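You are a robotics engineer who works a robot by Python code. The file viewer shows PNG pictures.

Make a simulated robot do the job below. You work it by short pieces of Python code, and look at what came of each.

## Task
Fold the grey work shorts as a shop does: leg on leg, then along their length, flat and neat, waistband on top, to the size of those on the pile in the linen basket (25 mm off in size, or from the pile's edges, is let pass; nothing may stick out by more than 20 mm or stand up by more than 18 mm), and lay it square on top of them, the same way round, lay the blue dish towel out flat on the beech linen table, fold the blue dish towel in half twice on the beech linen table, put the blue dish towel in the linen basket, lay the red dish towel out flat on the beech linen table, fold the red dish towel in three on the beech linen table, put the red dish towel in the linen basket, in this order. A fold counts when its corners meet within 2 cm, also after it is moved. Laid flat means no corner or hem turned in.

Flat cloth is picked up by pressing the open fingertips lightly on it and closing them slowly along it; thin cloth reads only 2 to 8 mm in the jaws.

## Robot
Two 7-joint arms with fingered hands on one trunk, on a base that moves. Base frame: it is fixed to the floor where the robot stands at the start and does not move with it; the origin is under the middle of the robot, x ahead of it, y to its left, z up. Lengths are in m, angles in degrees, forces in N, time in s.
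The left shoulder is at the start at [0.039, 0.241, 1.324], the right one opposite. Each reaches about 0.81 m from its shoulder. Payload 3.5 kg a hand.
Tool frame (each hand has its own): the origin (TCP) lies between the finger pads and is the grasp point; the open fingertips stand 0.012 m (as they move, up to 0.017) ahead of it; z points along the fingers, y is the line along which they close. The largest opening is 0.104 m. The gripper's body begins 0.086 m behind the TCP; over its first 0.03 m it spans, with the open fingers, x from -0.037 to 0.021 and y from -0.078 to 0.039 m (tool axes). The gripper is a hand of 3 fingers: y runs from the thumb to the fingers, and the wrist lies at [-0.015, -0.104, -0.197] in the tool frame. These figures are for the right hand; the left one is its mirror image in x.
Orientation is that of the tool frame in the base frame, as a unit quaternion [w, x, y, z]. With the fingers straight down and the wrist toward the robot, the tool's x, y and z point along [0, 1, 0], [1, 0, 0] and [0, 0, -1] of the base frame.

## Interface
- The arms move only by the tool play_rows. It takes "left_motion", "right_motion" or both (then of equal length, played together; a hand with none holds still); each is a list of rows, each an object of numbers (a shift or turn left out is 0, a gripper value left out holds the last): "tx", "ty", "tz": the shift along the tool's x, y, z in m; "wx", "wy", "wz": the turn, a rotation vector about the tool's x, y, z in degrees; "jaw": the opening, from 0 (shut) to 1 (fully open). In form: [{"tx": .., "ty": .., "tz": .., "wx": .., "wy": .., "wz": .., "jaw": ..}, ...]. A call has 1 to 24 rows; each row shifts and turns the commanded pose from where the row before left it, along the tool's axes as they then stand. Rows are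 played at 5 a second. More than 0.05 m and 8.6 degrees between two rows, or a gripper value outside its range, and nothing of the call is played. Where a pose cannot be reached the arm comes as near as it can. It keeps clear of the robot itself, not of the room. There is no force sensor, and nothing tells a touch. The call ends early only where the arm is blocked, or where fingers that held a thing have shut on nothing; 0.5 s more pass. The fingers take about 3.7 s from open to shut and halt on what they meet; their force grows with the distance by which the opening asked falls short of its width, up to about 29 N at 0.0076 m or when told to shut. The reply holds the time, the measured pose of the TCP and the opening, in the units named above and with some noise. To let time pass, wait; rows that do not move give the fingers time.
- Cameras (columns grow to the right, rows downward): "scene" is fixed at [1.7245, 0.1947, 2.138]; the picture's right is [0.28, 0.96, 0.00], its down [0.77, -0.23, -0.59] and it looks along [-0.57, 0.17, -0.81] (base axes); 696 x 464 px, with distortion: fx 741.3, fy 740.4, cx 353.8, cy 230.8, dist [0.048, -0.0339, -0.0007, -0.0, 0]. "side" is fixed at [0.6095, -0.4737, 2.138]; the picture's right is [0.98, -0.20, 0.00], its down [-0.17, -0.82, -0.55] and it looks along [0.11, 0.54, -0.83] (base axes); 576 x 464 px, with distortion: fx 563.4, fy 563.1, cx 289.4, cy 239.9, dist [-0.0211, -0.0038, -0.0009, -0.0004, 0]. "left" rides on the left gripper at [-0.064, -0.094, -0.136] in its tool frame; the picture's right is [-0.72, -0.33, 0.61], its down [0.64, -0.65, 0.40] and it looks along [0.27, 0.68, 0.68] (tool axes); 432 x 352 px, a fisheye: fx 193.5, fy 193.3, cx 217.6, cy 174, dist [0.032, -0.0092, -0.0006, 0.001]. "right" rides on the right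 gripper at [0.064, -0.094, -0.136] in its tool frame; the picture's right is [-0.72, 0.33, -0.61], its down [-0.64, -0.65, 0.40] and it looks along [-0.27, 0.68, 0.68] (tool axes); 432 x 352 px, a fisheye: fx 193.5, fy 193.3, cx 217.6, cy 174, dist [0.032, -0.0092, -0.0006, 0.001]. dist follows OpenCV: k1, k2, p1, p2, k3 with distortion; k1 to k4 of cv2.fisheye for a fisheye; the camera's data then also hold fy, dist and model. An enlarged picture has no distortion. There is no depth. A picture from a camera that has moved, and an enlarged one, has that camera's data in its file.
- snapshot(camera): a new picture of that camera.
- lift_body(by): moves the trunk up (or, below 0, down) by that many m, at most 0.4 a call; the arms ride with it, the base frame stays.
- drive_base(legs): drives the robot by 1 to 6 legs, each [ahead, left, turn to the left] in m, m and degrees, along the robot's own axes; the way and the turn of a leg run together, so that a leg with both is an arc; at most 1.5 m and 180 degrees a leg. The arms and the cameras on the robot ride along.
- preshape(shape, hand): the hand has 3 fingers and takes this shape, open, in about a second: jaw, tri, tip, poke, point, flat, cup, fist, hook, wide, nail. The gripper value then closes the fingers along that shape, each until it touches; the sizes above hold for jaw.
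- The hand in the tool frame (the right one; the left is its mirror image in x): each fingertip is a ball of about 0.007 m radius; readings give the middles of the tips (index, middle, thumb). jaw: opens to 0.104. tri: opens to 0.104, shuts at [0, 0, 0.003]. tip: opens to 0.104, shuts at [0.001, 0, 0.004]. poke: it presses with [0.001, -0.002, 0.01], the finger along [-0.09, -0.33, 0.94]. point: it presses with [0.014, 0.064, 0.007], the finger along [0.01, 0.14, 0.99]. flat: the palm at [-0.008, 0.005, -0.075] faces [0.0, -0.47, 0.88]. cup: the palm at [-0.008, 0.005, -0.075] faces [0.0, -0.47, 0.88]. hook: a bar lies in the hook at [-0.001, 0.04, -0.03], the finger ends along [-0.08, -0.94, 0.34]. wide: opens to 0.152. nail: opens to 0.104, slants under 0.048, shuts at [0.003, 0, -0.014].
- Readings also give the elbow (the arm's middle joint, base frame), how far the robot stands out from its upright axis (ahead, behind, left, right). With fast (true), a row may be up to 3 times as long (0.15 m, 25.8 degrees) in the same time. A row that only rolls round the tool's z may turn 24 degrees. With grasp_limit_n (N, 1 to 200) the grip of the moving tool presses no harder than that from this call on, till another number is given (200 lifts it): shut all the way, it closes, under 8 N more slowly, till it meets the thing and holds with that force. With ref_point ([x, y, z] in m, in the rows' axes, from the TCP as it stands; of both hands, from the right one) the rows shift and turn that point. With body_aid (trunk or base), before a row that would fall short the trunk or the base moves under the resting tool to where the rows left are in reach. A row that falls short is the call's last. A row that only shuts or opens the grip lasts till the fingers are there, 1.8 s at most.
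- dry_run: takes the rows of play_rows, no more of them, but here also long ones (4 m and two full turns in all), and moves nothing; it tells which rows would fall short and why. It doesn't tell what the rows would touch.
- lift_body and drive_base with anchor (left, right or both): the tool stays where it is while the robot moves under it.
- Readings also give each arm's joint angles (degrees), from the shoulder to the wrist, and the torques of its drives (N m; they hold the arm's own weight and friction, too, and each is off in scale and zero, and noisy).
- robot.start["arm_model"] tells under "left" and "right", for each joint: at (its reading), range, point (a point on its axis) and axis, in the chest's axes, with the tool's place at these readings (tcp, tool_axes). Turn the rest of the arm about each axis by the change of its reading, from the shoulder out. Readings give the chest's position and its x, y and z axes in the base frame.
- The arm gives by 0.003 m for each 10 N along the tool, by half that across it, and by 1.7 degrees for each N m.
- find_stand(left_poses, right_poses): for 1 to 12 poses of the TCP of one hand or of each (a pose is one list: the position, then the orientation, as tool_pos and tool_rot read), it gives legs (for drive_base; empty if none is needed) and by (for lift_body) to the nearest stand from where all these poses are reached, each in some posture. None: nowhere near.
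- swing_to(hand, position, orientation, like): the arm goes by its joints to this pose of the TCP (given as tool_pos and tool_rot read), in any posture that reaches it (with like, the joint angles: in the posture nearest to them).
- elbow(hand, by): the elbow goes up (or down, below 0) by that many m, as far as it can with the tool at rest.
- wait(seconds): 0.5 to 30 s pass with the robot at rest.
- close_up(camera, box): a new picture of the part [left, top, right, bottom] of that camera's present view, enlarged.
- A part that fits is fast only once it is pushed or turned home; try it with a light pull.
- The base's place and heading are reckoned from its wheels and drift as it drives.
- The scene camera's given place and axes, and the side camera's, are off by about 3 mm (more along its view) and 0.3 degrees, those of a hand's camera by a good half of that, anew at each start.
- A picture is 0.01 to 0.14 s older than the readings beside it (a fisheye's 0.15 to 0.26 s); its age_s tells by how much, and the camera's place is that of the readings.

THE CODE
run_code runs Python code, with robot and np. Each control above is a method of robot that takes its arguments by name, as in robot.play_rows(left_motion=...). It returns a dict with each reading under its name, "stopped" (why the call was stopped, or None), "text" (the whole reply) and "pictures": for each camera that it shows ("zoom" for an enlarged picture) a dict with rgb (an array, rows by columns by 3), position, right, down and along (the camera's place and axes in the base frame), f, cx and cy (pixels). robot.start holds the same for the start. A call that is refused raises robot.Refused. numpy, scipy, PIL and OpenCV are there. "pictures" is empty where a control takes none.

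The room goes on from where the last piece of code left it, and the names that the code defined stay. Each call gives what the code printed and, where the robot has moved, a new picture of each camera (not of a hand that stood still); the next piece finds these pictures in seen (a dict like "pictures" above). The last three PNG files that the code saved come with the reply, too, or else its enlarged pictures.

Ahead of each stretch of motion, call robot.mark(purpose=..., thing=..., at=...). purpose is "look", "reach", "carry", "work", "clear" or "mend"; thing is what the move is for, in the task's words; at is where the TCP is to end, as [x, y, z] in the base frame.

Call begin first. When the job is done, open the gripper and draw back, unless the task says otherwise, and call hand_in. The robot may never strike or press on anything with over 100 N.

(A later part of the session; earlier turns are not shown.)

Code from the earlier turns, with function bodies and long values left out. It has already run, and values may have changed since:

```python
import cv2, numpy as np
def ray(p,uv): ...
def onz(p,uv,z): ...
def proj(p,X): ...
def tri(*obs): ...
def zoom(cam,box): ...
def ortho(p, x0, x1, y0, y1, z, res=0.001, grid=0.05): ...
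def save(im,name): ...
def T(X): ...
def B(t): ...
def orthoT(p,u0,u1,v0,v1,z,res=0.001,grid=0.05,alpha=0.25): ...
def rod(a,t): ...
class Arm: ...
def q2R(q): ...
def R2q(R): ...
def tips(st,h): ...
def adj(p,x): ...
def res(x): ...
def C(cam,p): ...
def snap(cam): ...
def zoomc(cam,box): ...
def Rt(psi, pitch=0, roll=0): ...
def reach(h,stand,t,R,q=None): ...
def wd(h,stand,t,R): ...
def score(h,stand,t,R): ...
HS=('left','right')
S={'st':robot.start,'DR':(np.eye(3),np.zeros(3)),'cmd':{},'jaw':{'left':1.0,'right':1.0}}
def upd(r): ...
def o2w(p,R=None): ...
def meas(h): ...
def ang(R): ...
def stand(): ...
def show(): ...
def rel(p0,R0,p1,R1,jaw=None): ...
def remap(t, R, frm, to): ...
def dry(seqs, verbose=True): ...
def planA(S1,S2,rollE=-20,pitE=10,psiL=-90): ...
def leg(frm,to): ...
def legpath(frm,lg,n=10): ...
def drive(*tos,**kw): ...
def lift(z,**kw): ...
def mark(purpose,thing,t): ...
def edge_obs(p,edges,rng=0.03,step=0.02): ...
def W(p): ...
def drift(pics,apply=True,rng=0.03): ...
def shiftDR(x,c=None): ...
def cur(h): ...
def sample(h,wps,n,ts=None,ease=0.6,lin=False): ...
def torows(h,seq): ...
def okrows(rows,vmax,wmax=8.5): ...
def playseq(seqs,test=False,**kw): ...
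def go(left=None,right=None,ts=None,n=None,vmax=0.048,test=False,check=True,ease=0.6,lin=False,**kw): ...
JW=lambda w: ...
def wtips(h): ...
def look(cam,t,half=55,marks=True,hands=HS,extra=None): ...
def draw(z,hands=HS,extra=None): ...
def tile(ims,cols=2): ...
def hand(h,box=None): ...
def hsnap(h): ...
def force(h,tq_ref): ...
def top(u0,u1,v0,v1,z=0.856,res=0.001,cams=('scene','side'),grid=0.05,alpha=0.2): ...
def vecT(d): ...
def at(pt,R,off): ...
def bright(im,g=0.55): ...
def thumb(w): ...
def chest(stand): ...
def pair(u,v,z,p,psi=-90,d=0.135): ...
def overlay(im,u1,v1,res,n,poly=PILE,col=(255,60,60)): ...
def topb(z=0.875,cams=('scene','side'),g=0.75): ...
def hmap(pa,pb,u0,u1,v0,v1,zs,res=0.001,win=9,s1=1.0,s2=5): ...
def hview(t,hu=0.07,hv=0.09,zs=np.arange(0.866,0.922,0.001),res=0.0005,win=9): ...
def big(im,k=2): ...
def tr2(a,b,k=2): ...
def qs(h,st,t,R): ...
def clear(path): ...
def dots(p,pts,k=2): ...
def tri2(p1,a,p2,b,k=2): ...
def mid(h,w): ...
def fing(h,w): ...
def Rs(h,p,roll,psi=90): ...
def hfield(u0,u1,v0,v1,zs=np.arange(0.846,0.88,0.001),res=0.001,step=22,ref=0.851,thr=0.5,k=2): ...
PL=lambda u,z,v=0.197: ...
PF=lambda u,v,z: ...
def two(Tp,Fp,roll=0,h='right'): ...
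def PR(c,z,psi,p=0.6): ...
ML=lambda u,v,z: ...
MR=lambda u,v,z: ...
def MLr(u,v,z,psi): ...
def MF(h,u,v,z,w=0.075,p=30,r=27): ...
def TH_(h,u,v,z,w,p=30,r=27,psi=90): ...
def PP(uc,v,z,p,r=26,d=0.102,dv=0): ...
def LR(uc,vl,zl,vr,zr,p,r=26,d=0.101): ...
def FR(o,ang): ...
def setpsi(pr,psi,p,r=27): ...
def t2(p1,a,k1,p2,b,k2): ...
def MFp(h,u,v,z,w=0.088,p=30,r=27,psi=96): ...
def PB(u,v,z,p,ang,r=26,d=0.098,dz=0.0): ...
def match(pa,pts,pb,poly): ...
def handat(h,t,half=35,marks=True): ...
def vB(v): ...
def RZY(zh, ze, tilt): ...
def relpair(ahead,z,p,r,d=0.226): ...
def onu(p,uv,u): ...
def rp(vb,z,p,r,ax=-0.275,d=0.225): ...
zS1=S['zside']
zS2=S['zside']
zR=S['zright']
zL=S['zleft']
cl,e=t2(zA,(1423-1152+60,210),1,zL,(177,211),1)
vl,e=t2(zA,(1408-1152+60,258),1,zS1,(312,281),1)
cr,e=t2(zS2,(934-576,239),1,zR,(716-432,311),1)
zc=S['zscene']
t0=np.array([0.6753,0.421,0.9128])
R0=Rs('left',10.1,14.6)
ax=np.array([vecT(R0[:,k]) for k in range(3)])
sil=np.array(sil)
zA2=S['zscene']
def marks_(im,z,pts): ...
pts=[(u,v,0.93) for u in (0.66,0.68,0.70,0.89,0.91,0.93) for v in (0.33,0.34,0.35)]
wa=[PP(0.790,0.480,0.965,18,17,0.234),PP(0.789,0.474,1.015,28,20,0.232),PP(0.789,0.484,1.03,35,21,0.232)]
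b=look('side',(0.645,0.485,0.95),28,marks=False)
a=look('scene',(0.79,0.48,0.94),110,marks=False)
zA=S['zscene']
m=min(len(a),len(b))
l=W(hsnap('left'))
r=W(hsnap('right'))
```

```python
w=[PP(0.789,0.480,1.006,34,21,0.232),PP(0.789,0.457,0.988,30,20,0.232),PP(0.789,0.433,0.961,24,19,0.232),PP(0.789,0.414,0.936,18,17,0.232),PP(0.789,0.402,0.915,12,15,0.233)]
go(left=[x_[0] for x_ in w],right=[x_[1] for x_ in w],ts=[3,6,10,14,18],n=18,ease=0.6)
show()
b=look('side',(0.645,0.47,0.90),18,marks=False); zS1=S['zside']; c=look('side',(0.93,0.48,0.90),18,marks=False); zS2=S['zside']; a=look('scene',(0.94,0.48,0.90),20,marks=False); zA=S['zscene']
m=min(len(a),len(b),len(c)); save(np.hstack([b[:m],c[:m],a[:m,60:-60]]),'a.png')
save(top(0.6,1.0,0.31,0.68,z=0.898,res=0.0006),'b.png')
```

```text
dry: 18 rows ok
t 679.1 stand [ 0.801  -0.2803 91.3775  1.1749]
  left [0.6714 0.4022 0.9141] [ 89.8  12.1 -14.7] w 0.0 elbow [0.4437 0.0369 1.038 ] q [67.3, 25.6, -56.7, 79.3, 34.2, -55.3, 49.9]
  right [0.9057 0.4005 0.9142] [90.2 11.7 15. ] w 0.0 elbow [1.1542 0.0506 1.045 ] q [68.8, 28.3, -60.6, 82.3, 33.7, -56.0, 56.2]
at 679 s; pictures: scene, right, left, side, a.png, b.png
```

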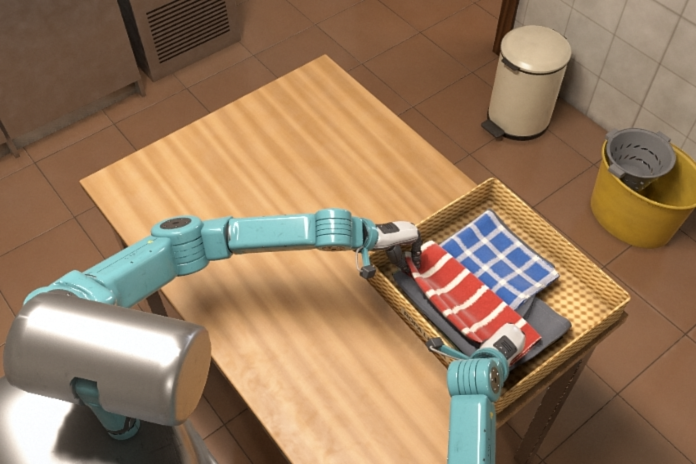

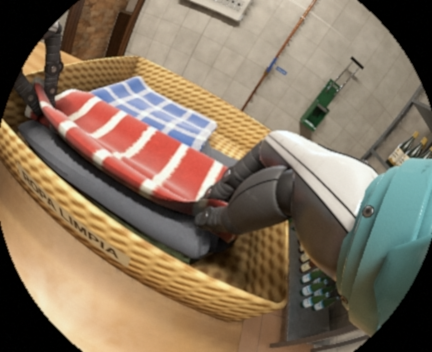

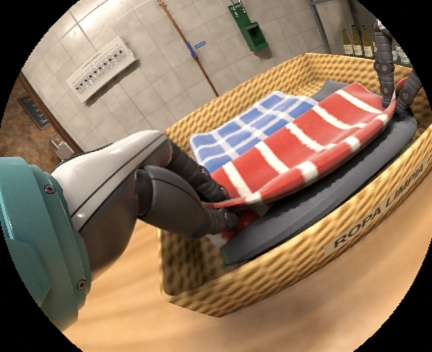

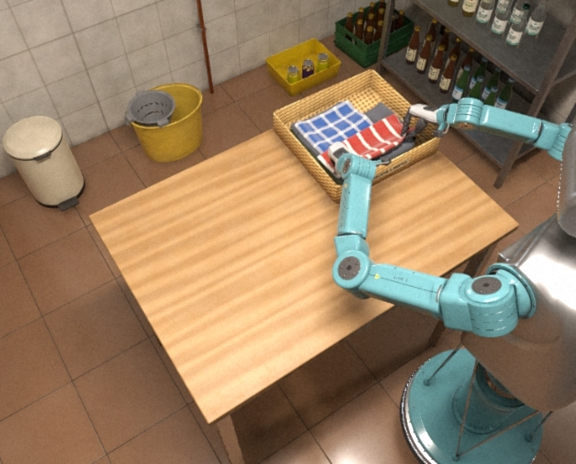

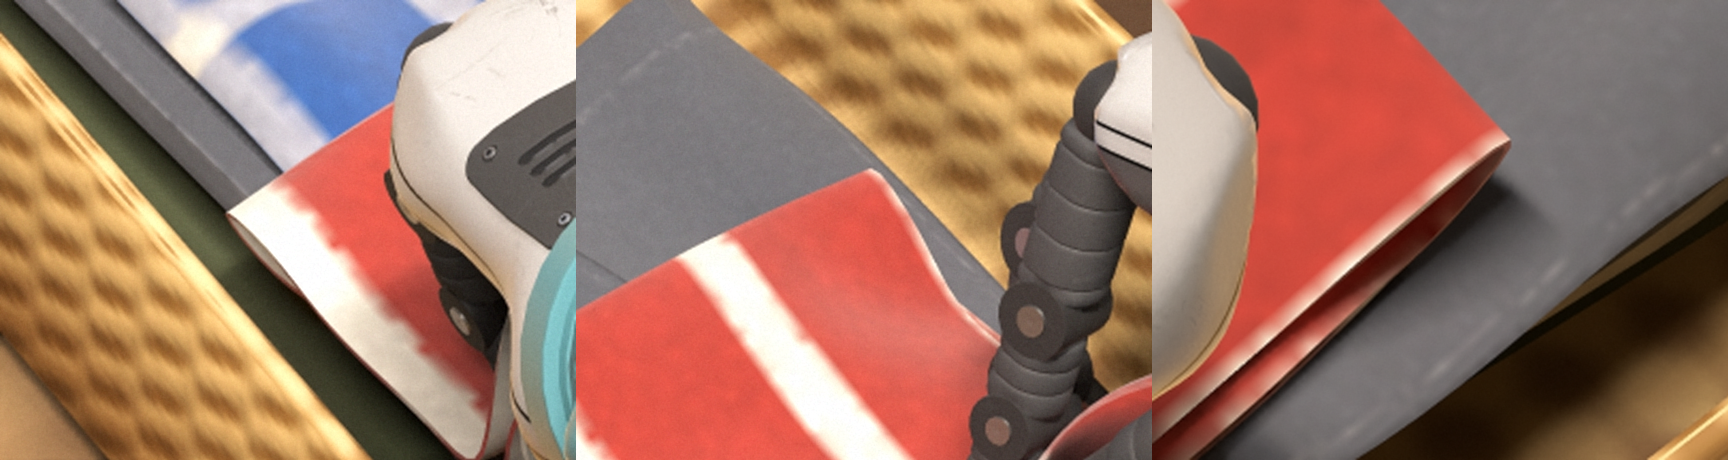

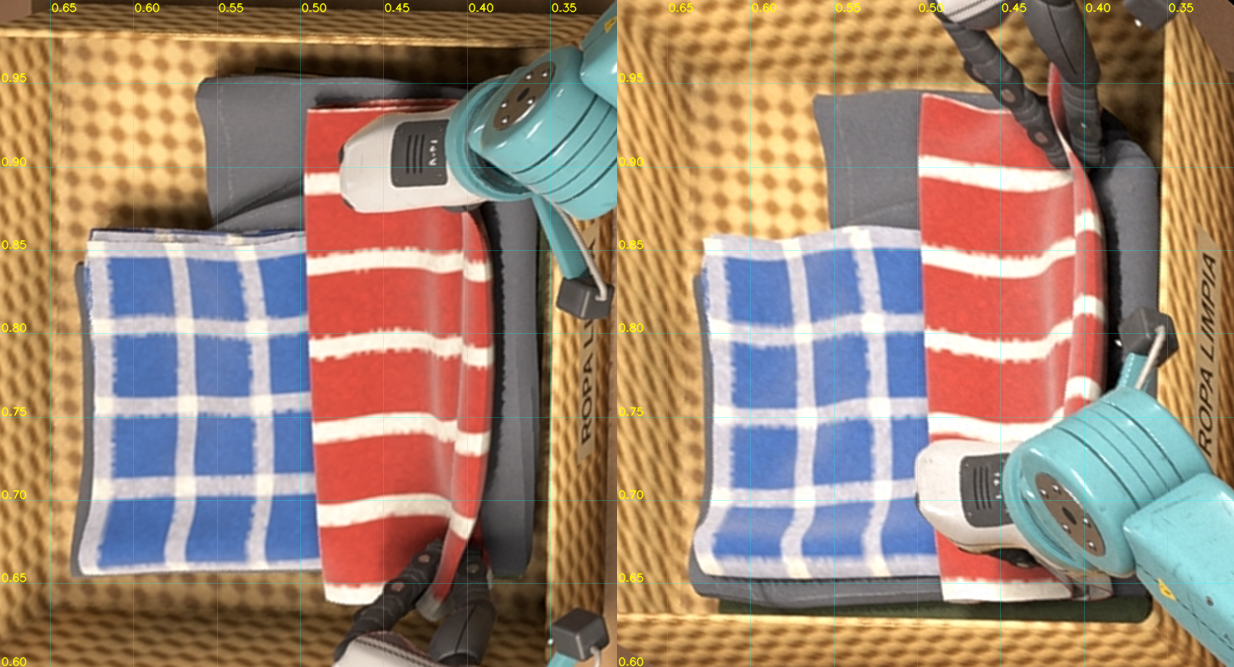

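```python
print('right vertex',t2(zA,(416,143),1,zS2,(298,170),1))
a=look('scene',(0.645,0.44,0.90),36,marks=False); zA1=S['zscene']
b=look('side',(0.64,0.44,0.90),22,marks=False); zS3=S['zside']
m=min(len(a),len(b)); save(np.hstack([a[:m],b[:m]]),'a.png')
a=handat('right',(0.915,0.41,0.90),45,marks=False); zR=S['zright']; b=handat('left',(0.665,0.41,0.90),45,marks=False); zL=S['zleft']
g_=lambda im: (255*(cv2.resize(im,None,fx=2,fy=2,interpolation=cv2.INTER_CUBIC)/255.)**0.7).astype(np.uint8)
save(np.hstack([g_(b),g_(a)]),'b.png')
a=look('scene',(0.94,0.455,0.895),26,marks=False); zA2=S['zscene']; save(g_(a),'c.png')
```

```text
right vertex (array([0.9374, 0.4902, 0.9063]), [0.0004, 0.0004])
at 679 s; pictures: a.png, b.png, c.png
```

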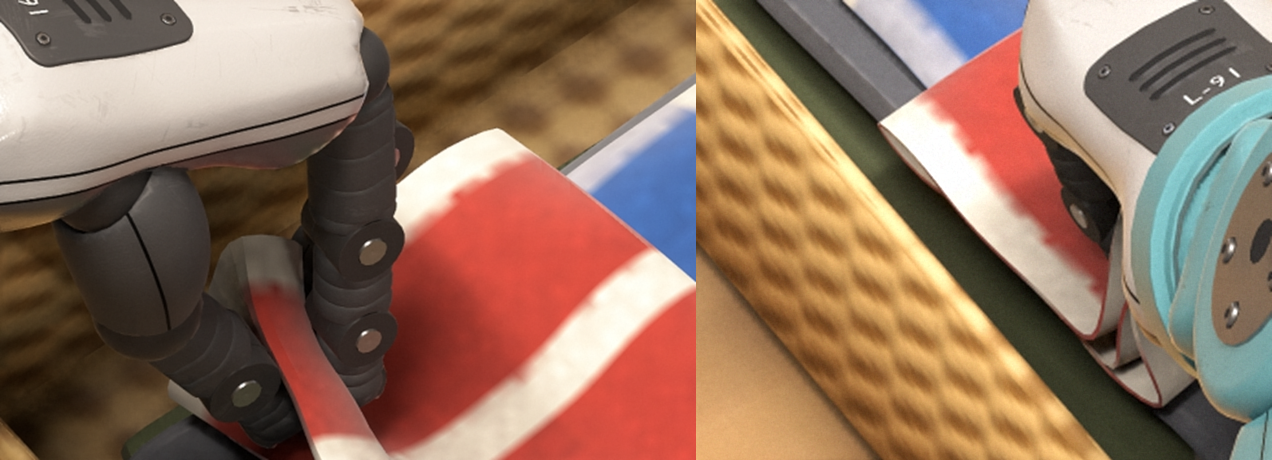

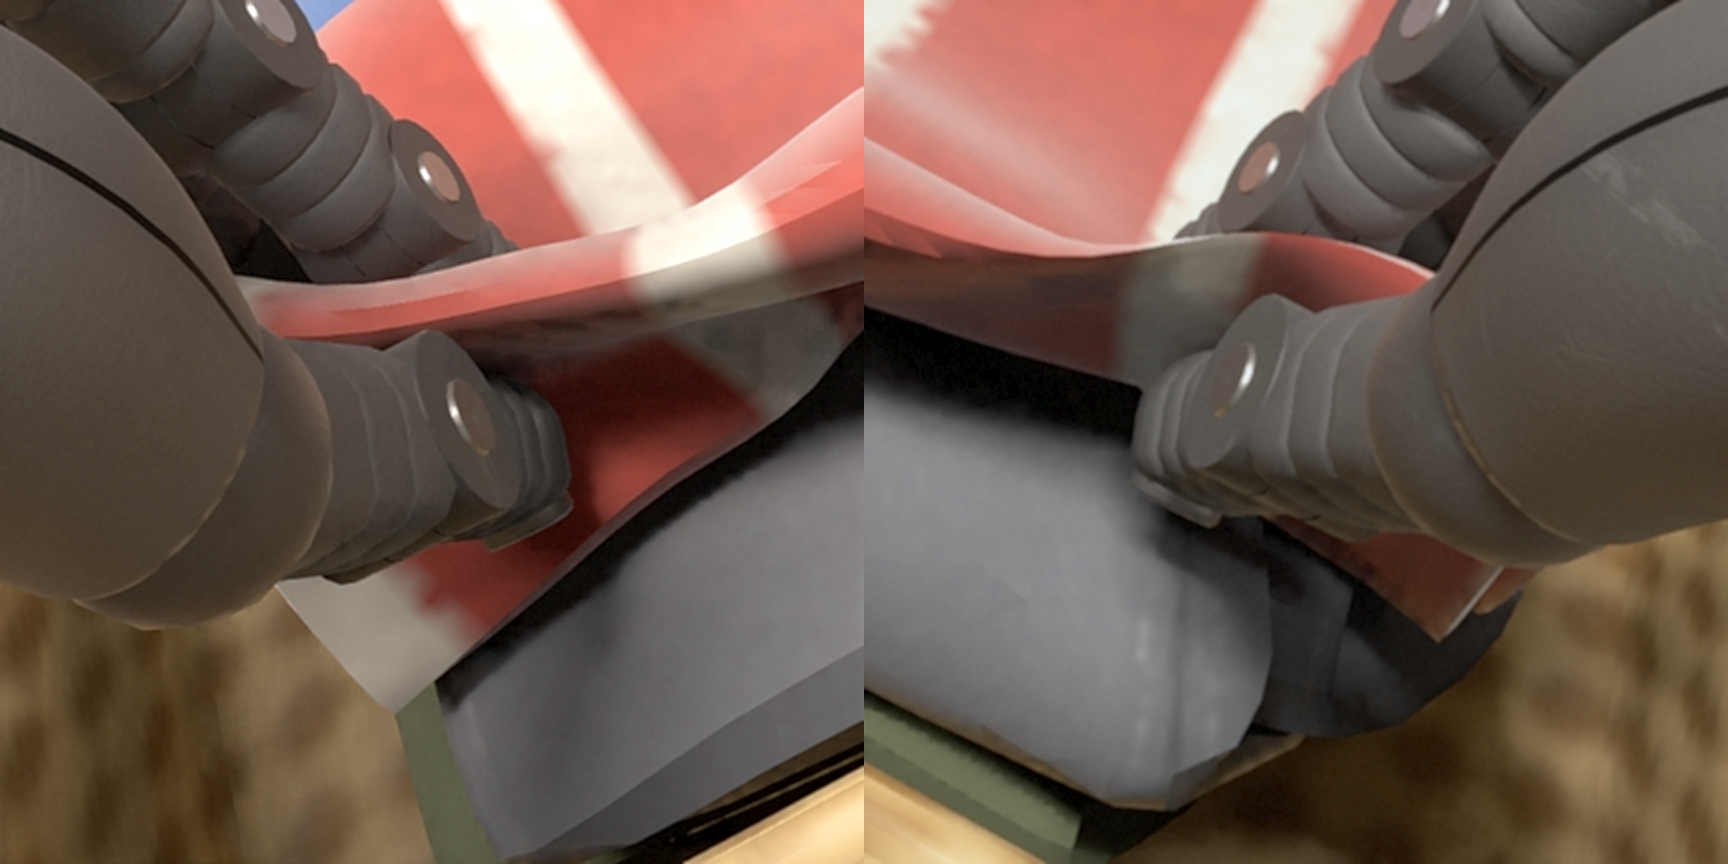

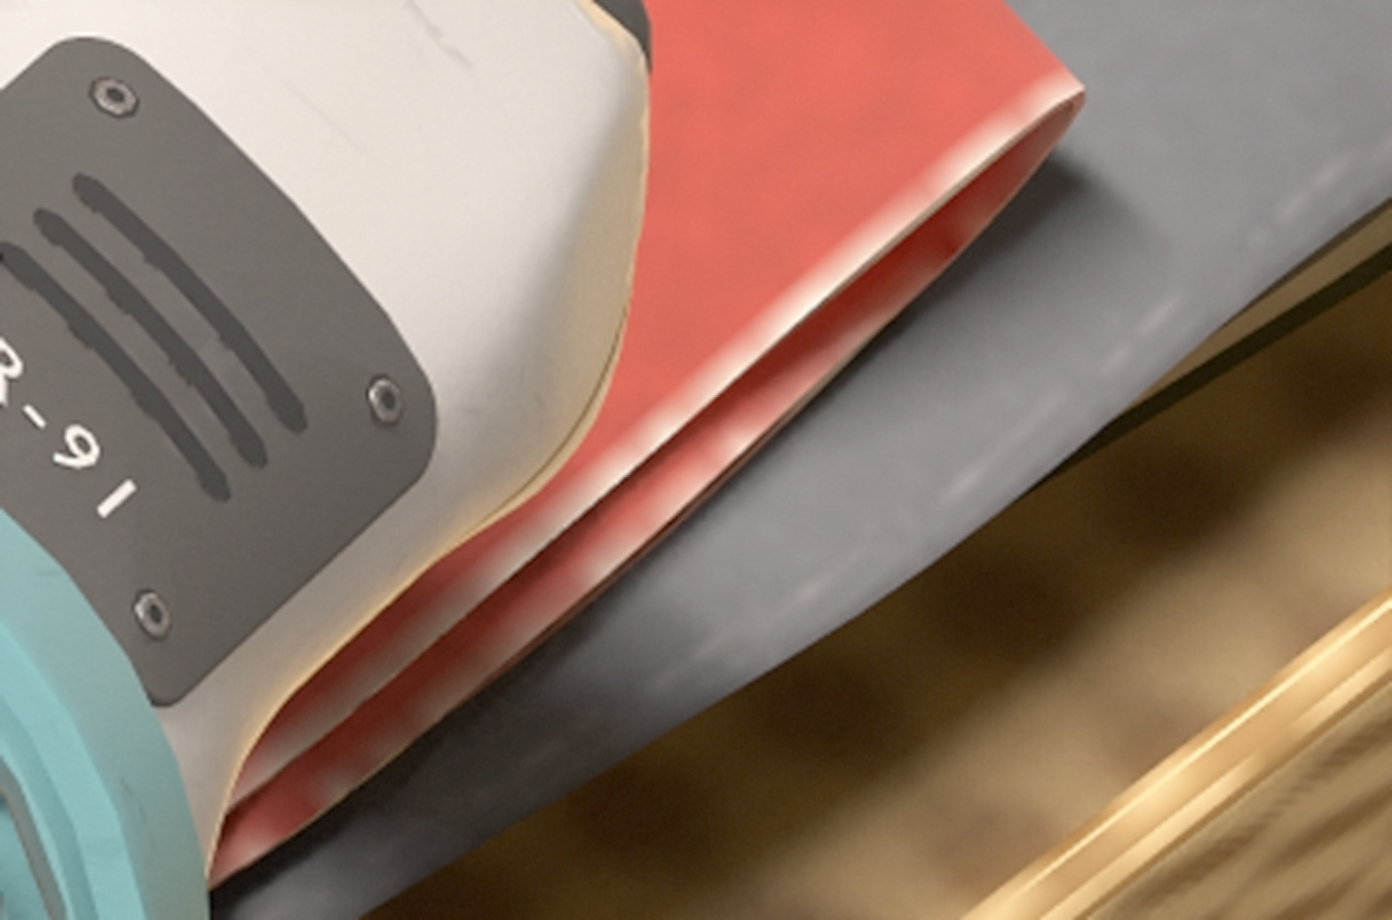

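```python
mark('mend','red dish towel',(0.908,0.402,0.915))
wa=[PP(0.790,0.440,0.968,22,18,0.232),PP(0.791,0.490,1.028,34,21,0.231),PP(0.792,0.529,1.030,41,21,0.231)]
go(left=[x_[0] for x_ in wa],right=[x_[1] for x_ in wa],ts=[4,9,12],n=12,ease=0.9)
w=[PP(0.792,0.525,1.003,40,21,0.231),PP(0.792,0.487,0.990,34,20,0.231),PP(0.792,0.456,0.968,28,19,0.231),PP(0.792,0.430,0.946,22,18,0.232)]
go(left=[x_[0] for x_ in w],right=[x_[1] for x_ in w],ts=[3,8,12,16],n=16,ease=0.5)
show()
b=look('side',(0.645,0.47,0.905),22,marks=False); zS1=S['zside']; c=look('side',(0.93,0.48,0.90),18,marks=False); zS2=S['zside']; a=look('scene',(0.94,0.48,0.90),26,marks=False); zA=S['zscene']
m=min(len(a),len(b),len(c)); save(np.hstack([b[:m],c[:m],a[:m,60:-60]]),'a.png')
save(top(0.6,1.0,0.31,0.68,z=0.898,res=0.0006),'b.png')
```

```text
dry: 12 rows ok
dry: 16 rows ok
t 685.9 stand [ 0.801  -0.2803 91.3775  1.1748]
  left [0.6747 0.4298 0.9447] [ 89.8  21.9 -17.7] w 0.0 elbow [0.4464 0.0352 1.032 ] q [65.8, 24.7, -53.0, 78.3, 28.3, -46.6, 49.5]
  right [0.9087 0.429  0.9447] [89.9 21.8 18.2] w 0.0 elbow [1.1561 0.046  1.04  ] q [67.1, 28.7, -57.1, 81.7, 27.0, -47.0, 56.8]
at 686 s; pictures: scene, right, left, side, a.png, b.png
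```

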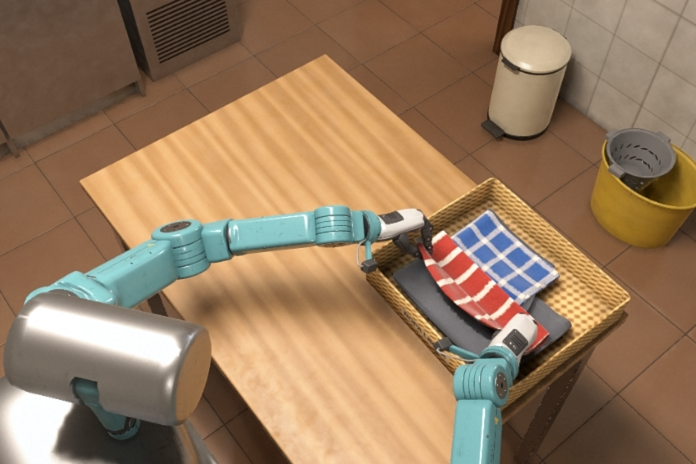

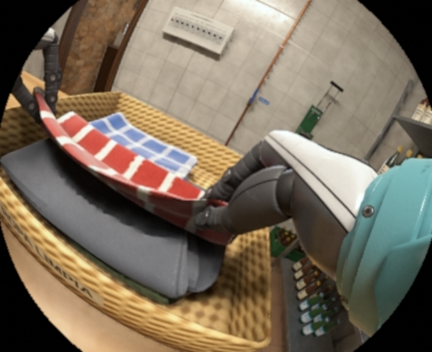

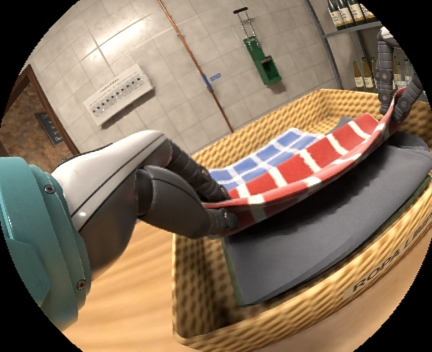

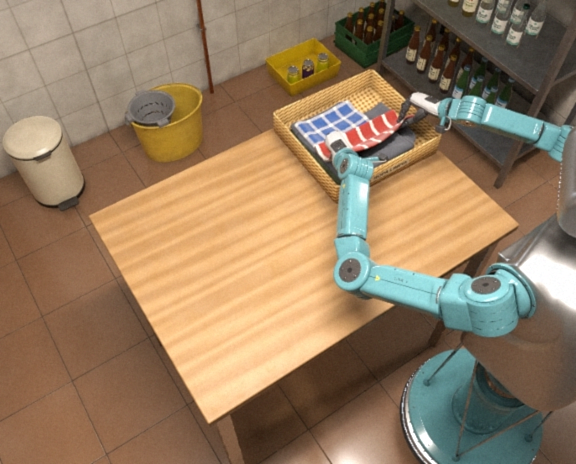

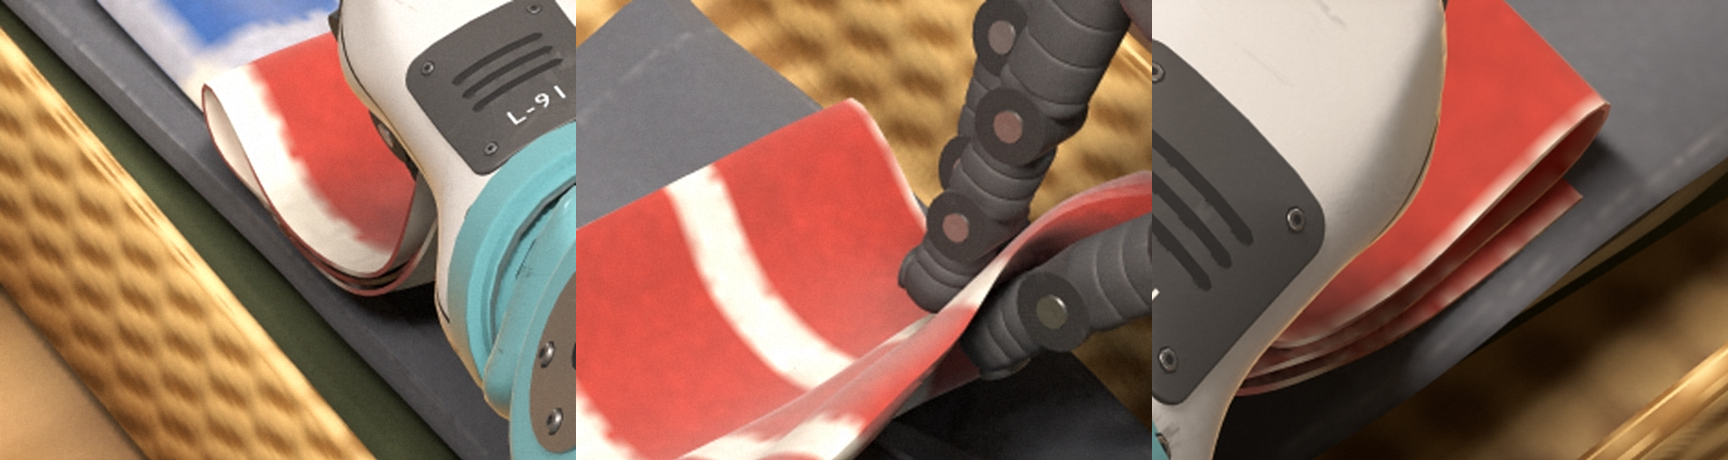

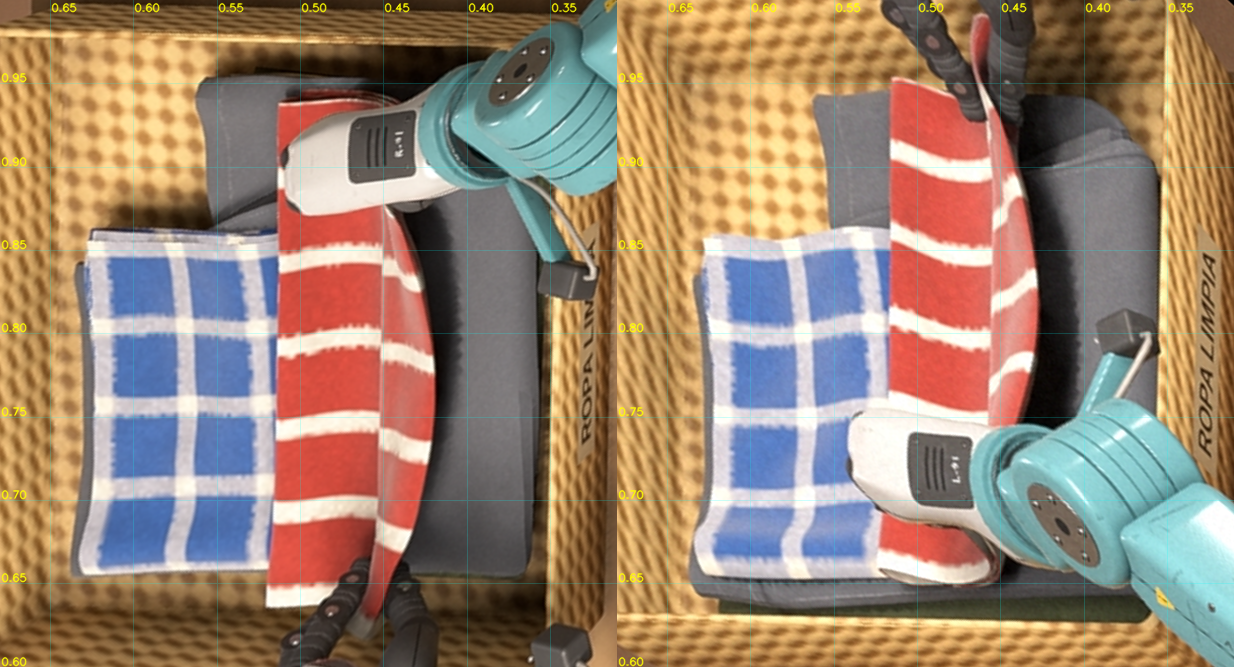

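```python
w=[PP(0.792,0.412,0.930,17,17,0.232),PP(0.792,0.401,0.916,13,15,0.233)]
go(left=[x_[0] for x_ in w],right=[x_[1] for x_ in w],ts=[3,5],n=7,ease=0.7)
show()
b=look('side',(0.645,0.46,0.90),20,marks=False); zS1=S['zside']; c=look('side',(0.93,0.48,0.90),18,marks=False); zS2=S['zside']; a=look('scene',(0.94,0.475,0.90),20,marks=False); zA=S['zscene']
m=min(len(a),len(b),len(c)); save(np.hstack([b[:m],c[:m],a[:m,60:-60]]),'a.png')
a=look('scene',(0.645,0.46,0.90),30,marks=False); zA1=S['zscene']; save(a,'c.png')
save(top(0.6,1.0,0.31,0.68,z=0.898,res=0.0006),'b.png')
```

```text
dry: 7 rows ok
t 688.1 stand [ 0.801  -0.2803 91.3775  1.1748]
  left [0.6745 0.4007 0.915 ] [ 89.6  13.  -14.5] w 0.0 elbow [0.4461 0.0343 1.03  ] q [65.6, 24.9, -54.5, 80.5, 31.9, -56.0, 49.2]
  right [0.9088 0.4002 0.9152] [90.5 12.9 15. ] w 0.0 elbow [1.1561 0.046  1.039 ] q [67.2, 28.8, -58.7, 83.6, 32.2, -55.6, 55.3]
at 688 s; pictures: scene, right, left, side, a.png, c.png, b.png
```

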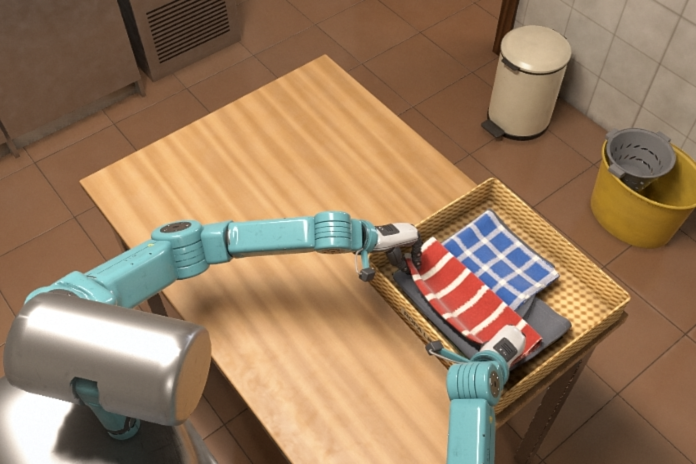

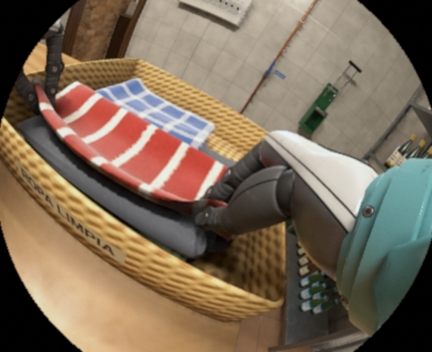

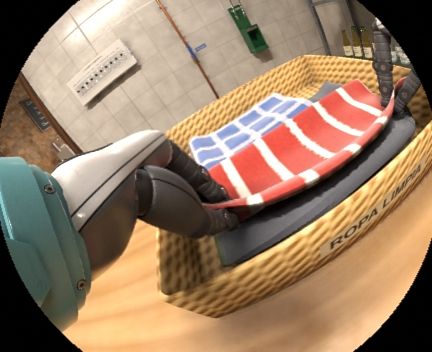

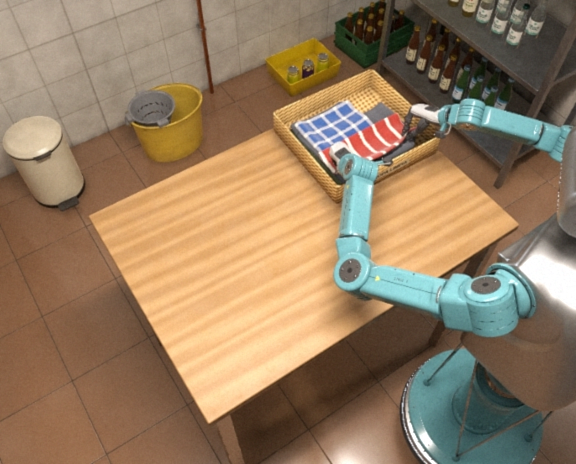

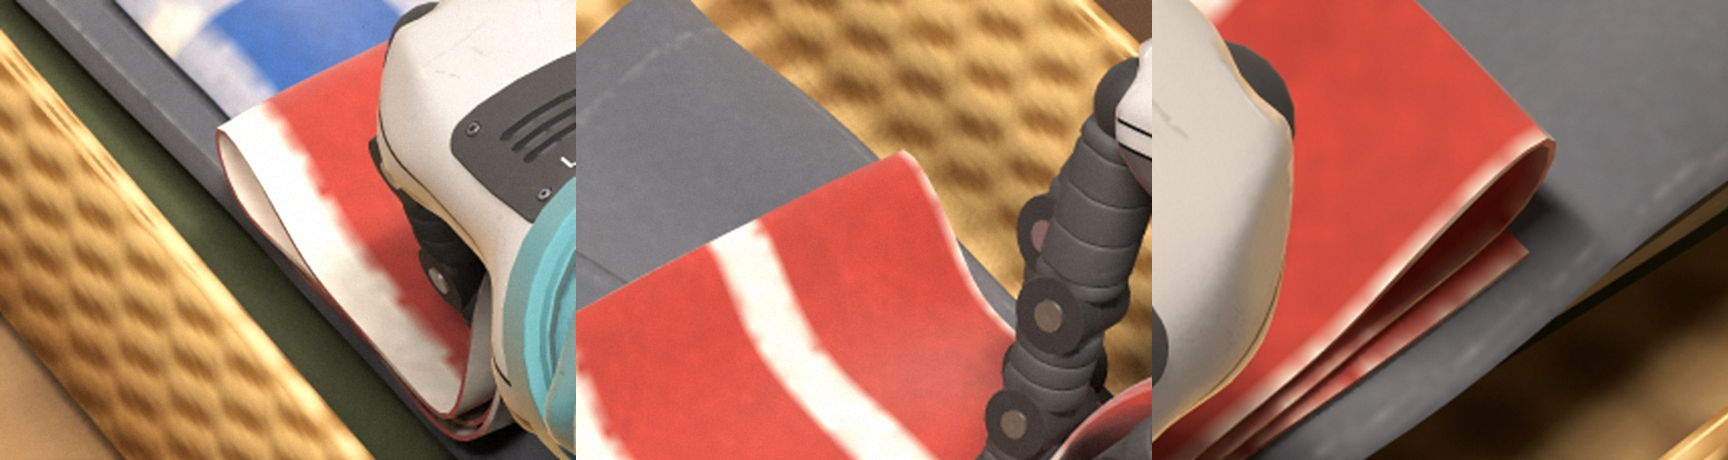

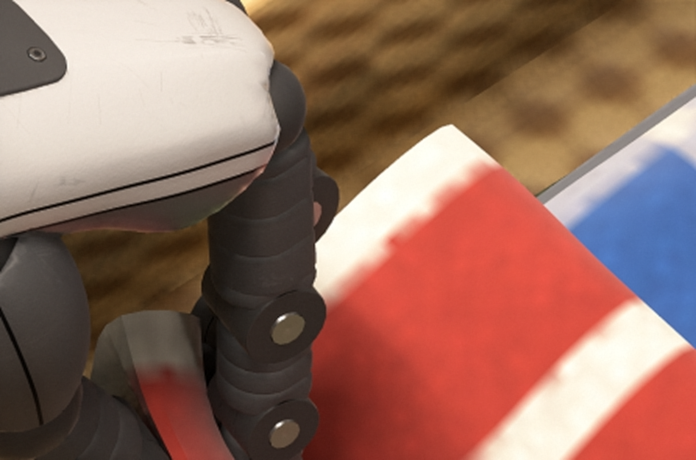

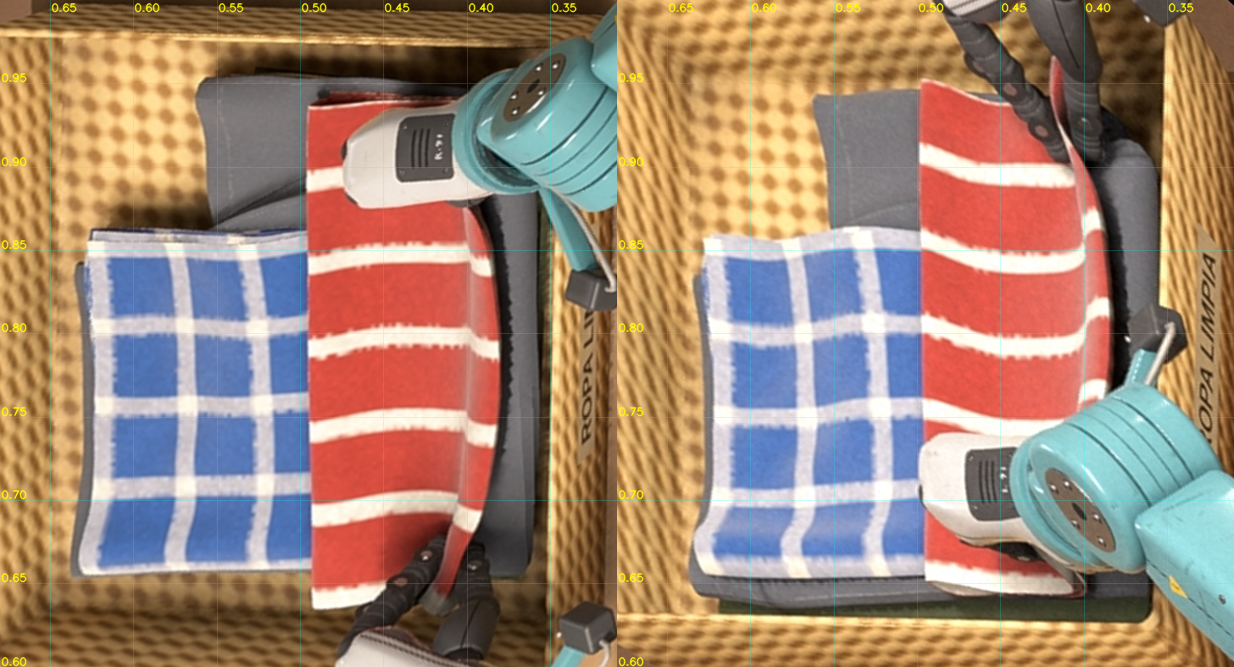

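```python
pv,e=t2(zA,(458,141),1,zS2,(329,152),1); print('right vertex',pv,e)
for z_ in (0.885,0.889,0.893,0.897):
    q=T(onz(zA,(436,252),z_)); print(z_,q,np.linalg.norm(q-pv))
pl,e=t2(zA1,(450,125),1,zS1,(217,132),1); print('left vertex',pl,e)
for q in ((222,170),(236,205),(262,235),(290,262)): print(q,onu(zS1,q,pl[0]))
save(hfield(0.86,0.96,0.49,0.58,zs=np.arange(0.87,0.915,0.001),res=0.0005,step=20,k=3,thr=0.4),'a.png')
a=look('side',(0.645,0.475,0.90),9,marks=False); zS4=S['zside']; b=look('scene',(0.94,0.483,0.90),12,marks=False); zA4=S['zscene']
m=min(len(a),len(b)); save(np.hstack([a[:m],b[:m]]),'b.png')
```

```text
right vertex [0.941  0.4864 0.9125] [0.0005, 0.0005]
0.885 [0.9429 0.4891 0.885 ] 0.02769927387395288
0.889 [0.9439 0.4869 0.889 ] 0.02367923829942745
0.893 [0.9448 0.4848 0.893 ] 0.019936048634829177
0.897 [0.9458 0.4826 0.897 ] 0.016657397735896768
left vertex [0.6432 0.4839 0.912 ] [0.0005, 0.0005]
(222, 170) [0.6432 0.4809 0.9028]
(236, 205) [0.6432 0.4755 0.8973]
(262, 235) [0.6432 0.4663 0.8968]
(290, 262) [0.6432 0.4566 0.8978]
at 688 s; pictures: a.png, b.png
```

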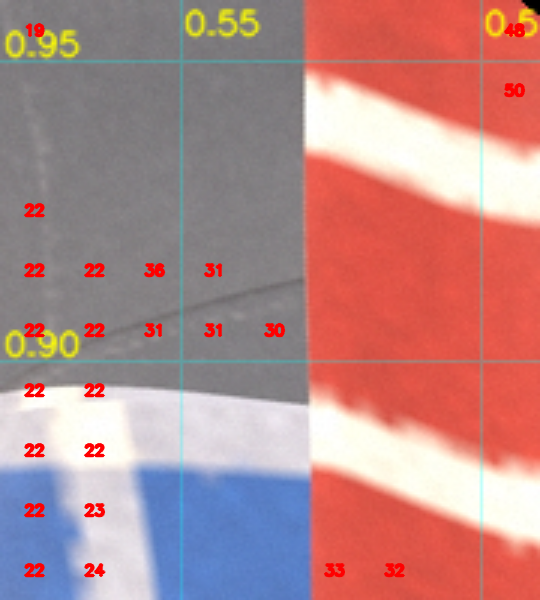

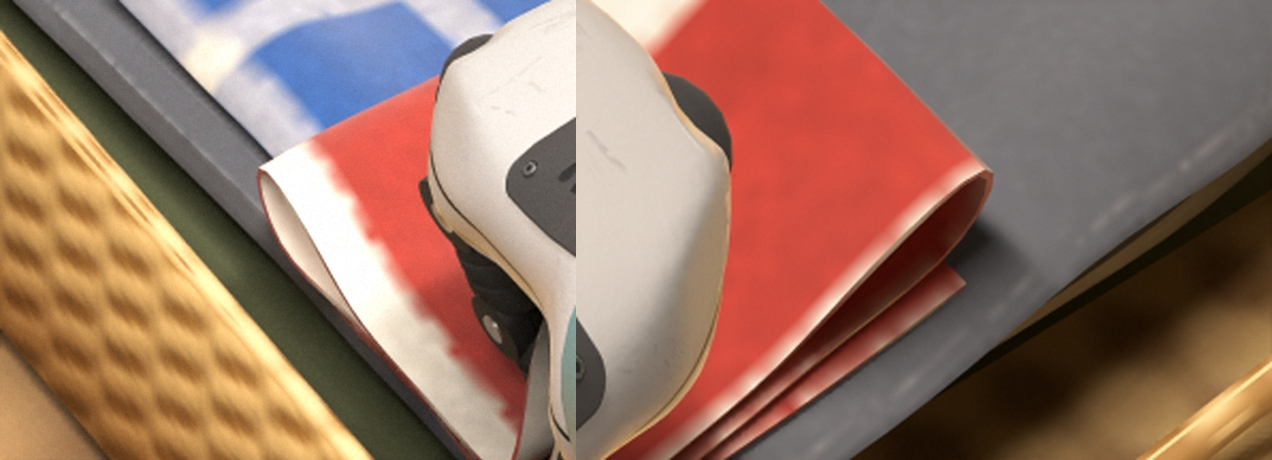

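```python
a=look('scene',(0.93,0.52,0.89),30,marks=False); zA5=S['zscene']; b=look('side',(0.92,0.52,0.89),22,marks=False); zS5=S['zside']
def enh(im):
    f=im.astype(np.float32); g=cv2.GaussianBlur(f,(0,0),1.2); m_=cv2.GaussianBlur(f,(0,0),14)
    return np.clip(0.6*g+3.0*(g-m_)+50,0,255).astype(np.uint8)
m=min(len(a),len(b)); save(cv2.resize(np.hstack([enh(a[:m]),enh(b[:m])]),None,fx=1.4,fy=1.4,interpolation=cv2.INTER_CUBIC),'a.png')
c=handat('left',(0.93,0.5,0.90),22,marks=False); zL5=S['zleft']; d=handat('right',(0.93,0.5,0.90),45,marks=False); zR5=S['zright']
save(np.hstack([cv2.resize(c,None,fx=2,fy=2,interpolation=cv2.INTER_CUBIC),cv2.resize(d,None,fx=2,fy=2,interpolation=cv2.INTER_CUBIC)]),'b.png')
```

```text
at 688 s; pictures: a.png, b.png
```

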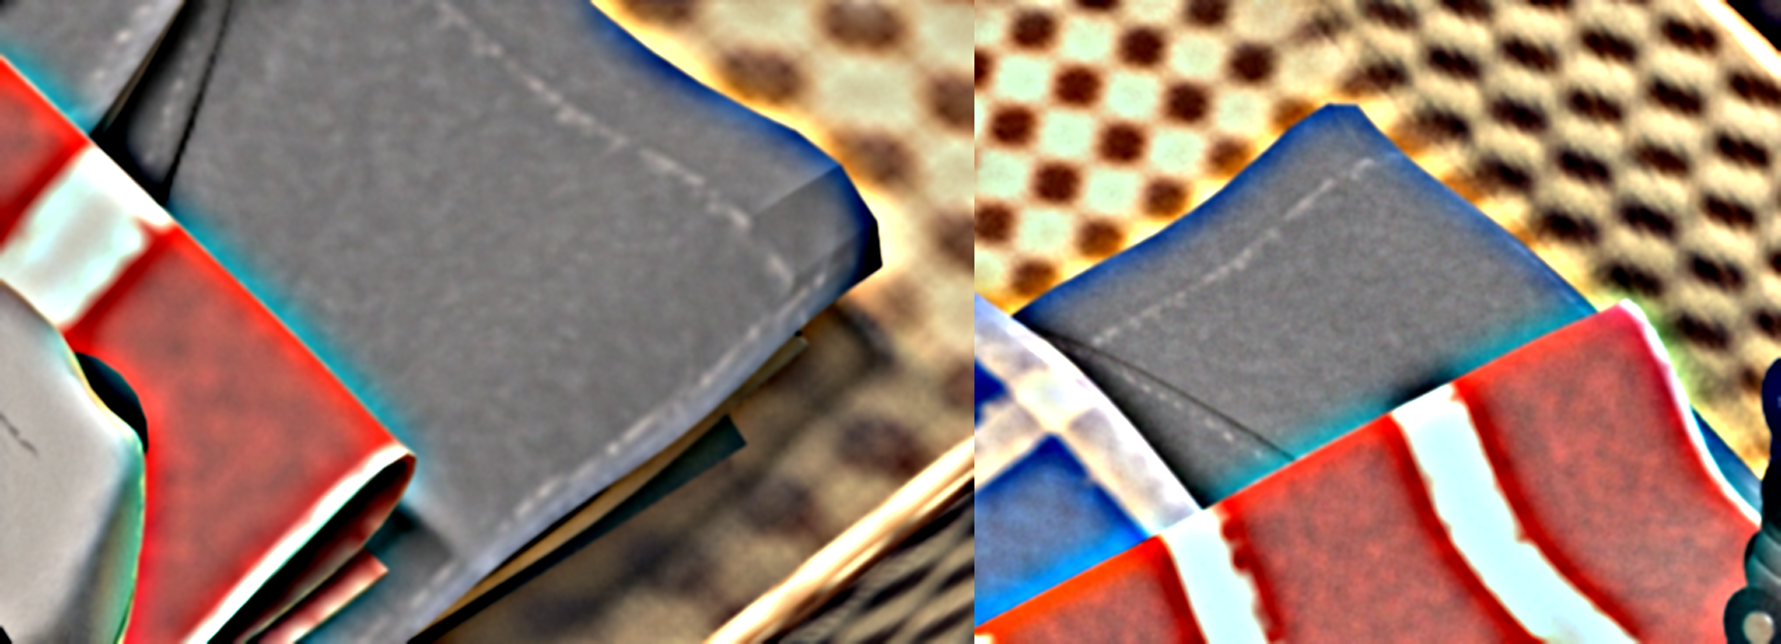

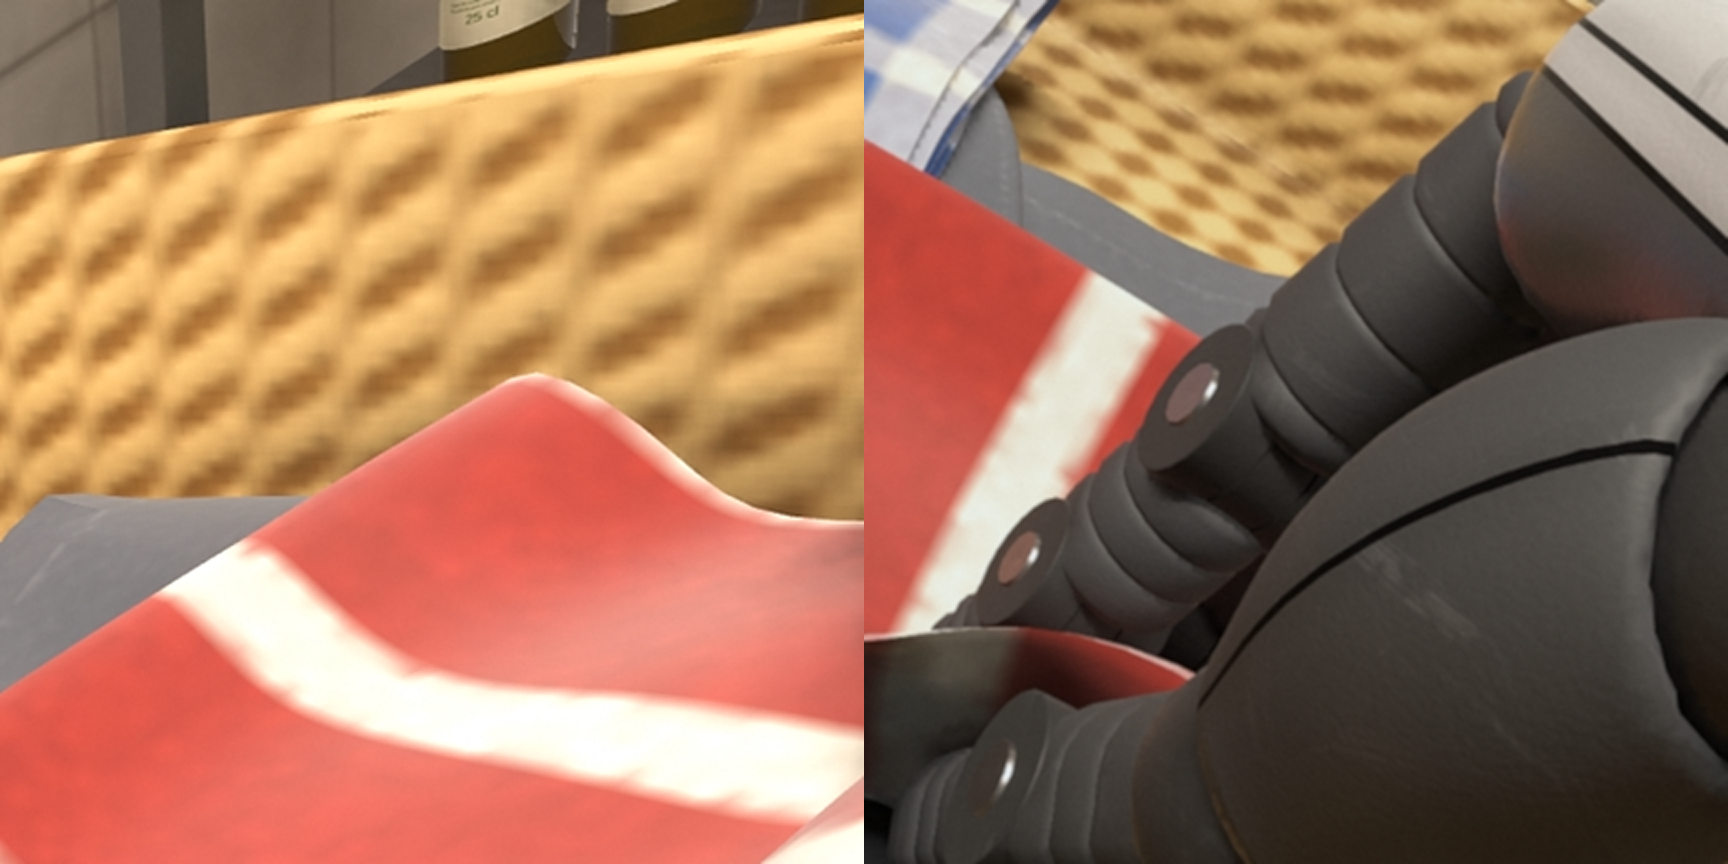

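```python
o_=696*1.4
print('far stitch'); match(zA5,np.array([(450,15),(560,110),(660,160),(745,220)])/1.4,zS5,(np.array([(1060,360),(1097,340),(1160,308),(1240,262),(1300,208),(1365,163),(1385,155)])-[o_,0])/1.4)
print('right rim'); match(zA5,np.array([(800,300),(720,375),(650,432),(570,488)])/1.4,zS5,(np.array([(1360,108),(1400,150),(1460,196),(1520,240),(1595,308),(1700,412),(1765,475)])-[o_,0])/1.4)
print('seam'); match(zA5,np.array([(228,10),(205,90),(180,160)])/1.4,zS5,(np.array([(1040,328),(1110,357),(1200,405),(1295,458),(1400,520)])-[o_,0])/1.4)
```

```text
far stitch
   [321.4286  10.7143] [106. 233.] [0.8935 0.5558 0.8757] 0.0
   [400.      78.5714] [162. 203.] [0.911  0.5562 0.8761] 0.0
   [471.4286 114.2857] [101. 236.] [0.9152 0.5796 0.8443] 0.0
   [532.1429 157.1429] [102. 236.] [0.9246 0.5888 0.8321] 0.0
right rim
   [571.4286 214.2857] [308. 111.] [0.9498 0.5511 0.8901] 0.0001
   [514.2857 267.8571] [352. 144.] [0.9509 0.5358 0.8907] 0.0001
   [464.2857 308.5714] [389. 171.] [0.9513 0.5227 0.8922] 0.0
   [407.1429 348.5714] [423. 202.] [0.9508 0.5094 0.8931] 0.0
seam
   [162.8571   7.1429] [146. 281.] [0.8805 0.5265 0.8906] 0.0
   [146.4286  64.2857] [185. 303.] [0.8857 0.5178 0.888 ] 0.0001
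   [128.5714 114.2857] [220. 322.] [0.89   0.5095 0.8861] 0.0
at 688 s; pictures: none, as the robot has not moved
```

```python
mark('clear','red dish towel',(0.908,0.39,0.99))
wps={}
for h in HS:
    t,R=cur(h); th=t+vecT(R@np.array(thumb(0.003))); print(th)
    L=[]
    for dv,z_,w_,p_ in ((-0.002,th[2],0.014,13),(-0.011,th[2]-0.001,0.028,13),(-0.024,th[2]-0.001,0.044,12),(-0.028,0.928,0.052,10),(-0.033,0.950,0.058,10),(-0.04,0.985,0.06,12)):
        L.append(TH_(h,th[0],th[1]+dv,z_,w_,p_,15))
    wps[h]=L
go(left=wps['left'],right=wps['right'],ts=[3,6,9,13,16,18],n=18,ease=0,lin=True)
show()
b=look('side',(0.645,0.42,0.90),26,marks=False); zS1=S['zside']; c=look('side',(0.93,0.43,0.90),26,marks=False); zS2=S['zside']; a=look('scene',(0.94,0.43,0.90),45,marks=False); zA=S['zscene']
m=min(len(a),len(b),len(c)); save(np.hstack([b[:m],c[:m],a[:m,60:-60]]),'a.png')
save(top(0.6,1.0,0.31,0.68,z=0.898,res=0.0006),'b.png')
l=W(hsnap('left')); r=W(hsnap('right'))
save(np.hstack([cv2.resize(l['rgb'],None,fx=2,fy=2,interpolation=cv2.INTER_CUBIC),cv2.resize(r['rgb'],None,fx=2,fy=2,interpolation=cv2.INTER_CUBIC)]),'c.png')
```

```text
[0.6763 0.3934 0.9113]
[0.9077 0.3934 0.9113]
dry: 18 rows ok
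t 693.2 stand [ 0.801  -0.2803 91.3775  1.1754]
  left [0.6734 0.389  0.9947] [ 89.8  12.2 -14.7] w 0.0581 elbow [0.4367 0.0459 1.065 ] q [72.7, 26.7, -52.5, 86.9, 37.9, -67.0, 49.7]
  right [0.9101 0.3884 0.9949] [90.  11.9 15.1] w 0.0585 elbow [1.1654 0.0581 1.075 ] q [74.6, 30.5, -56.5, 89.7, 39.0, -66.7, 55.2]
at 693 s; pictures: scene, right, left, side, a.png, b.png, c.png
```

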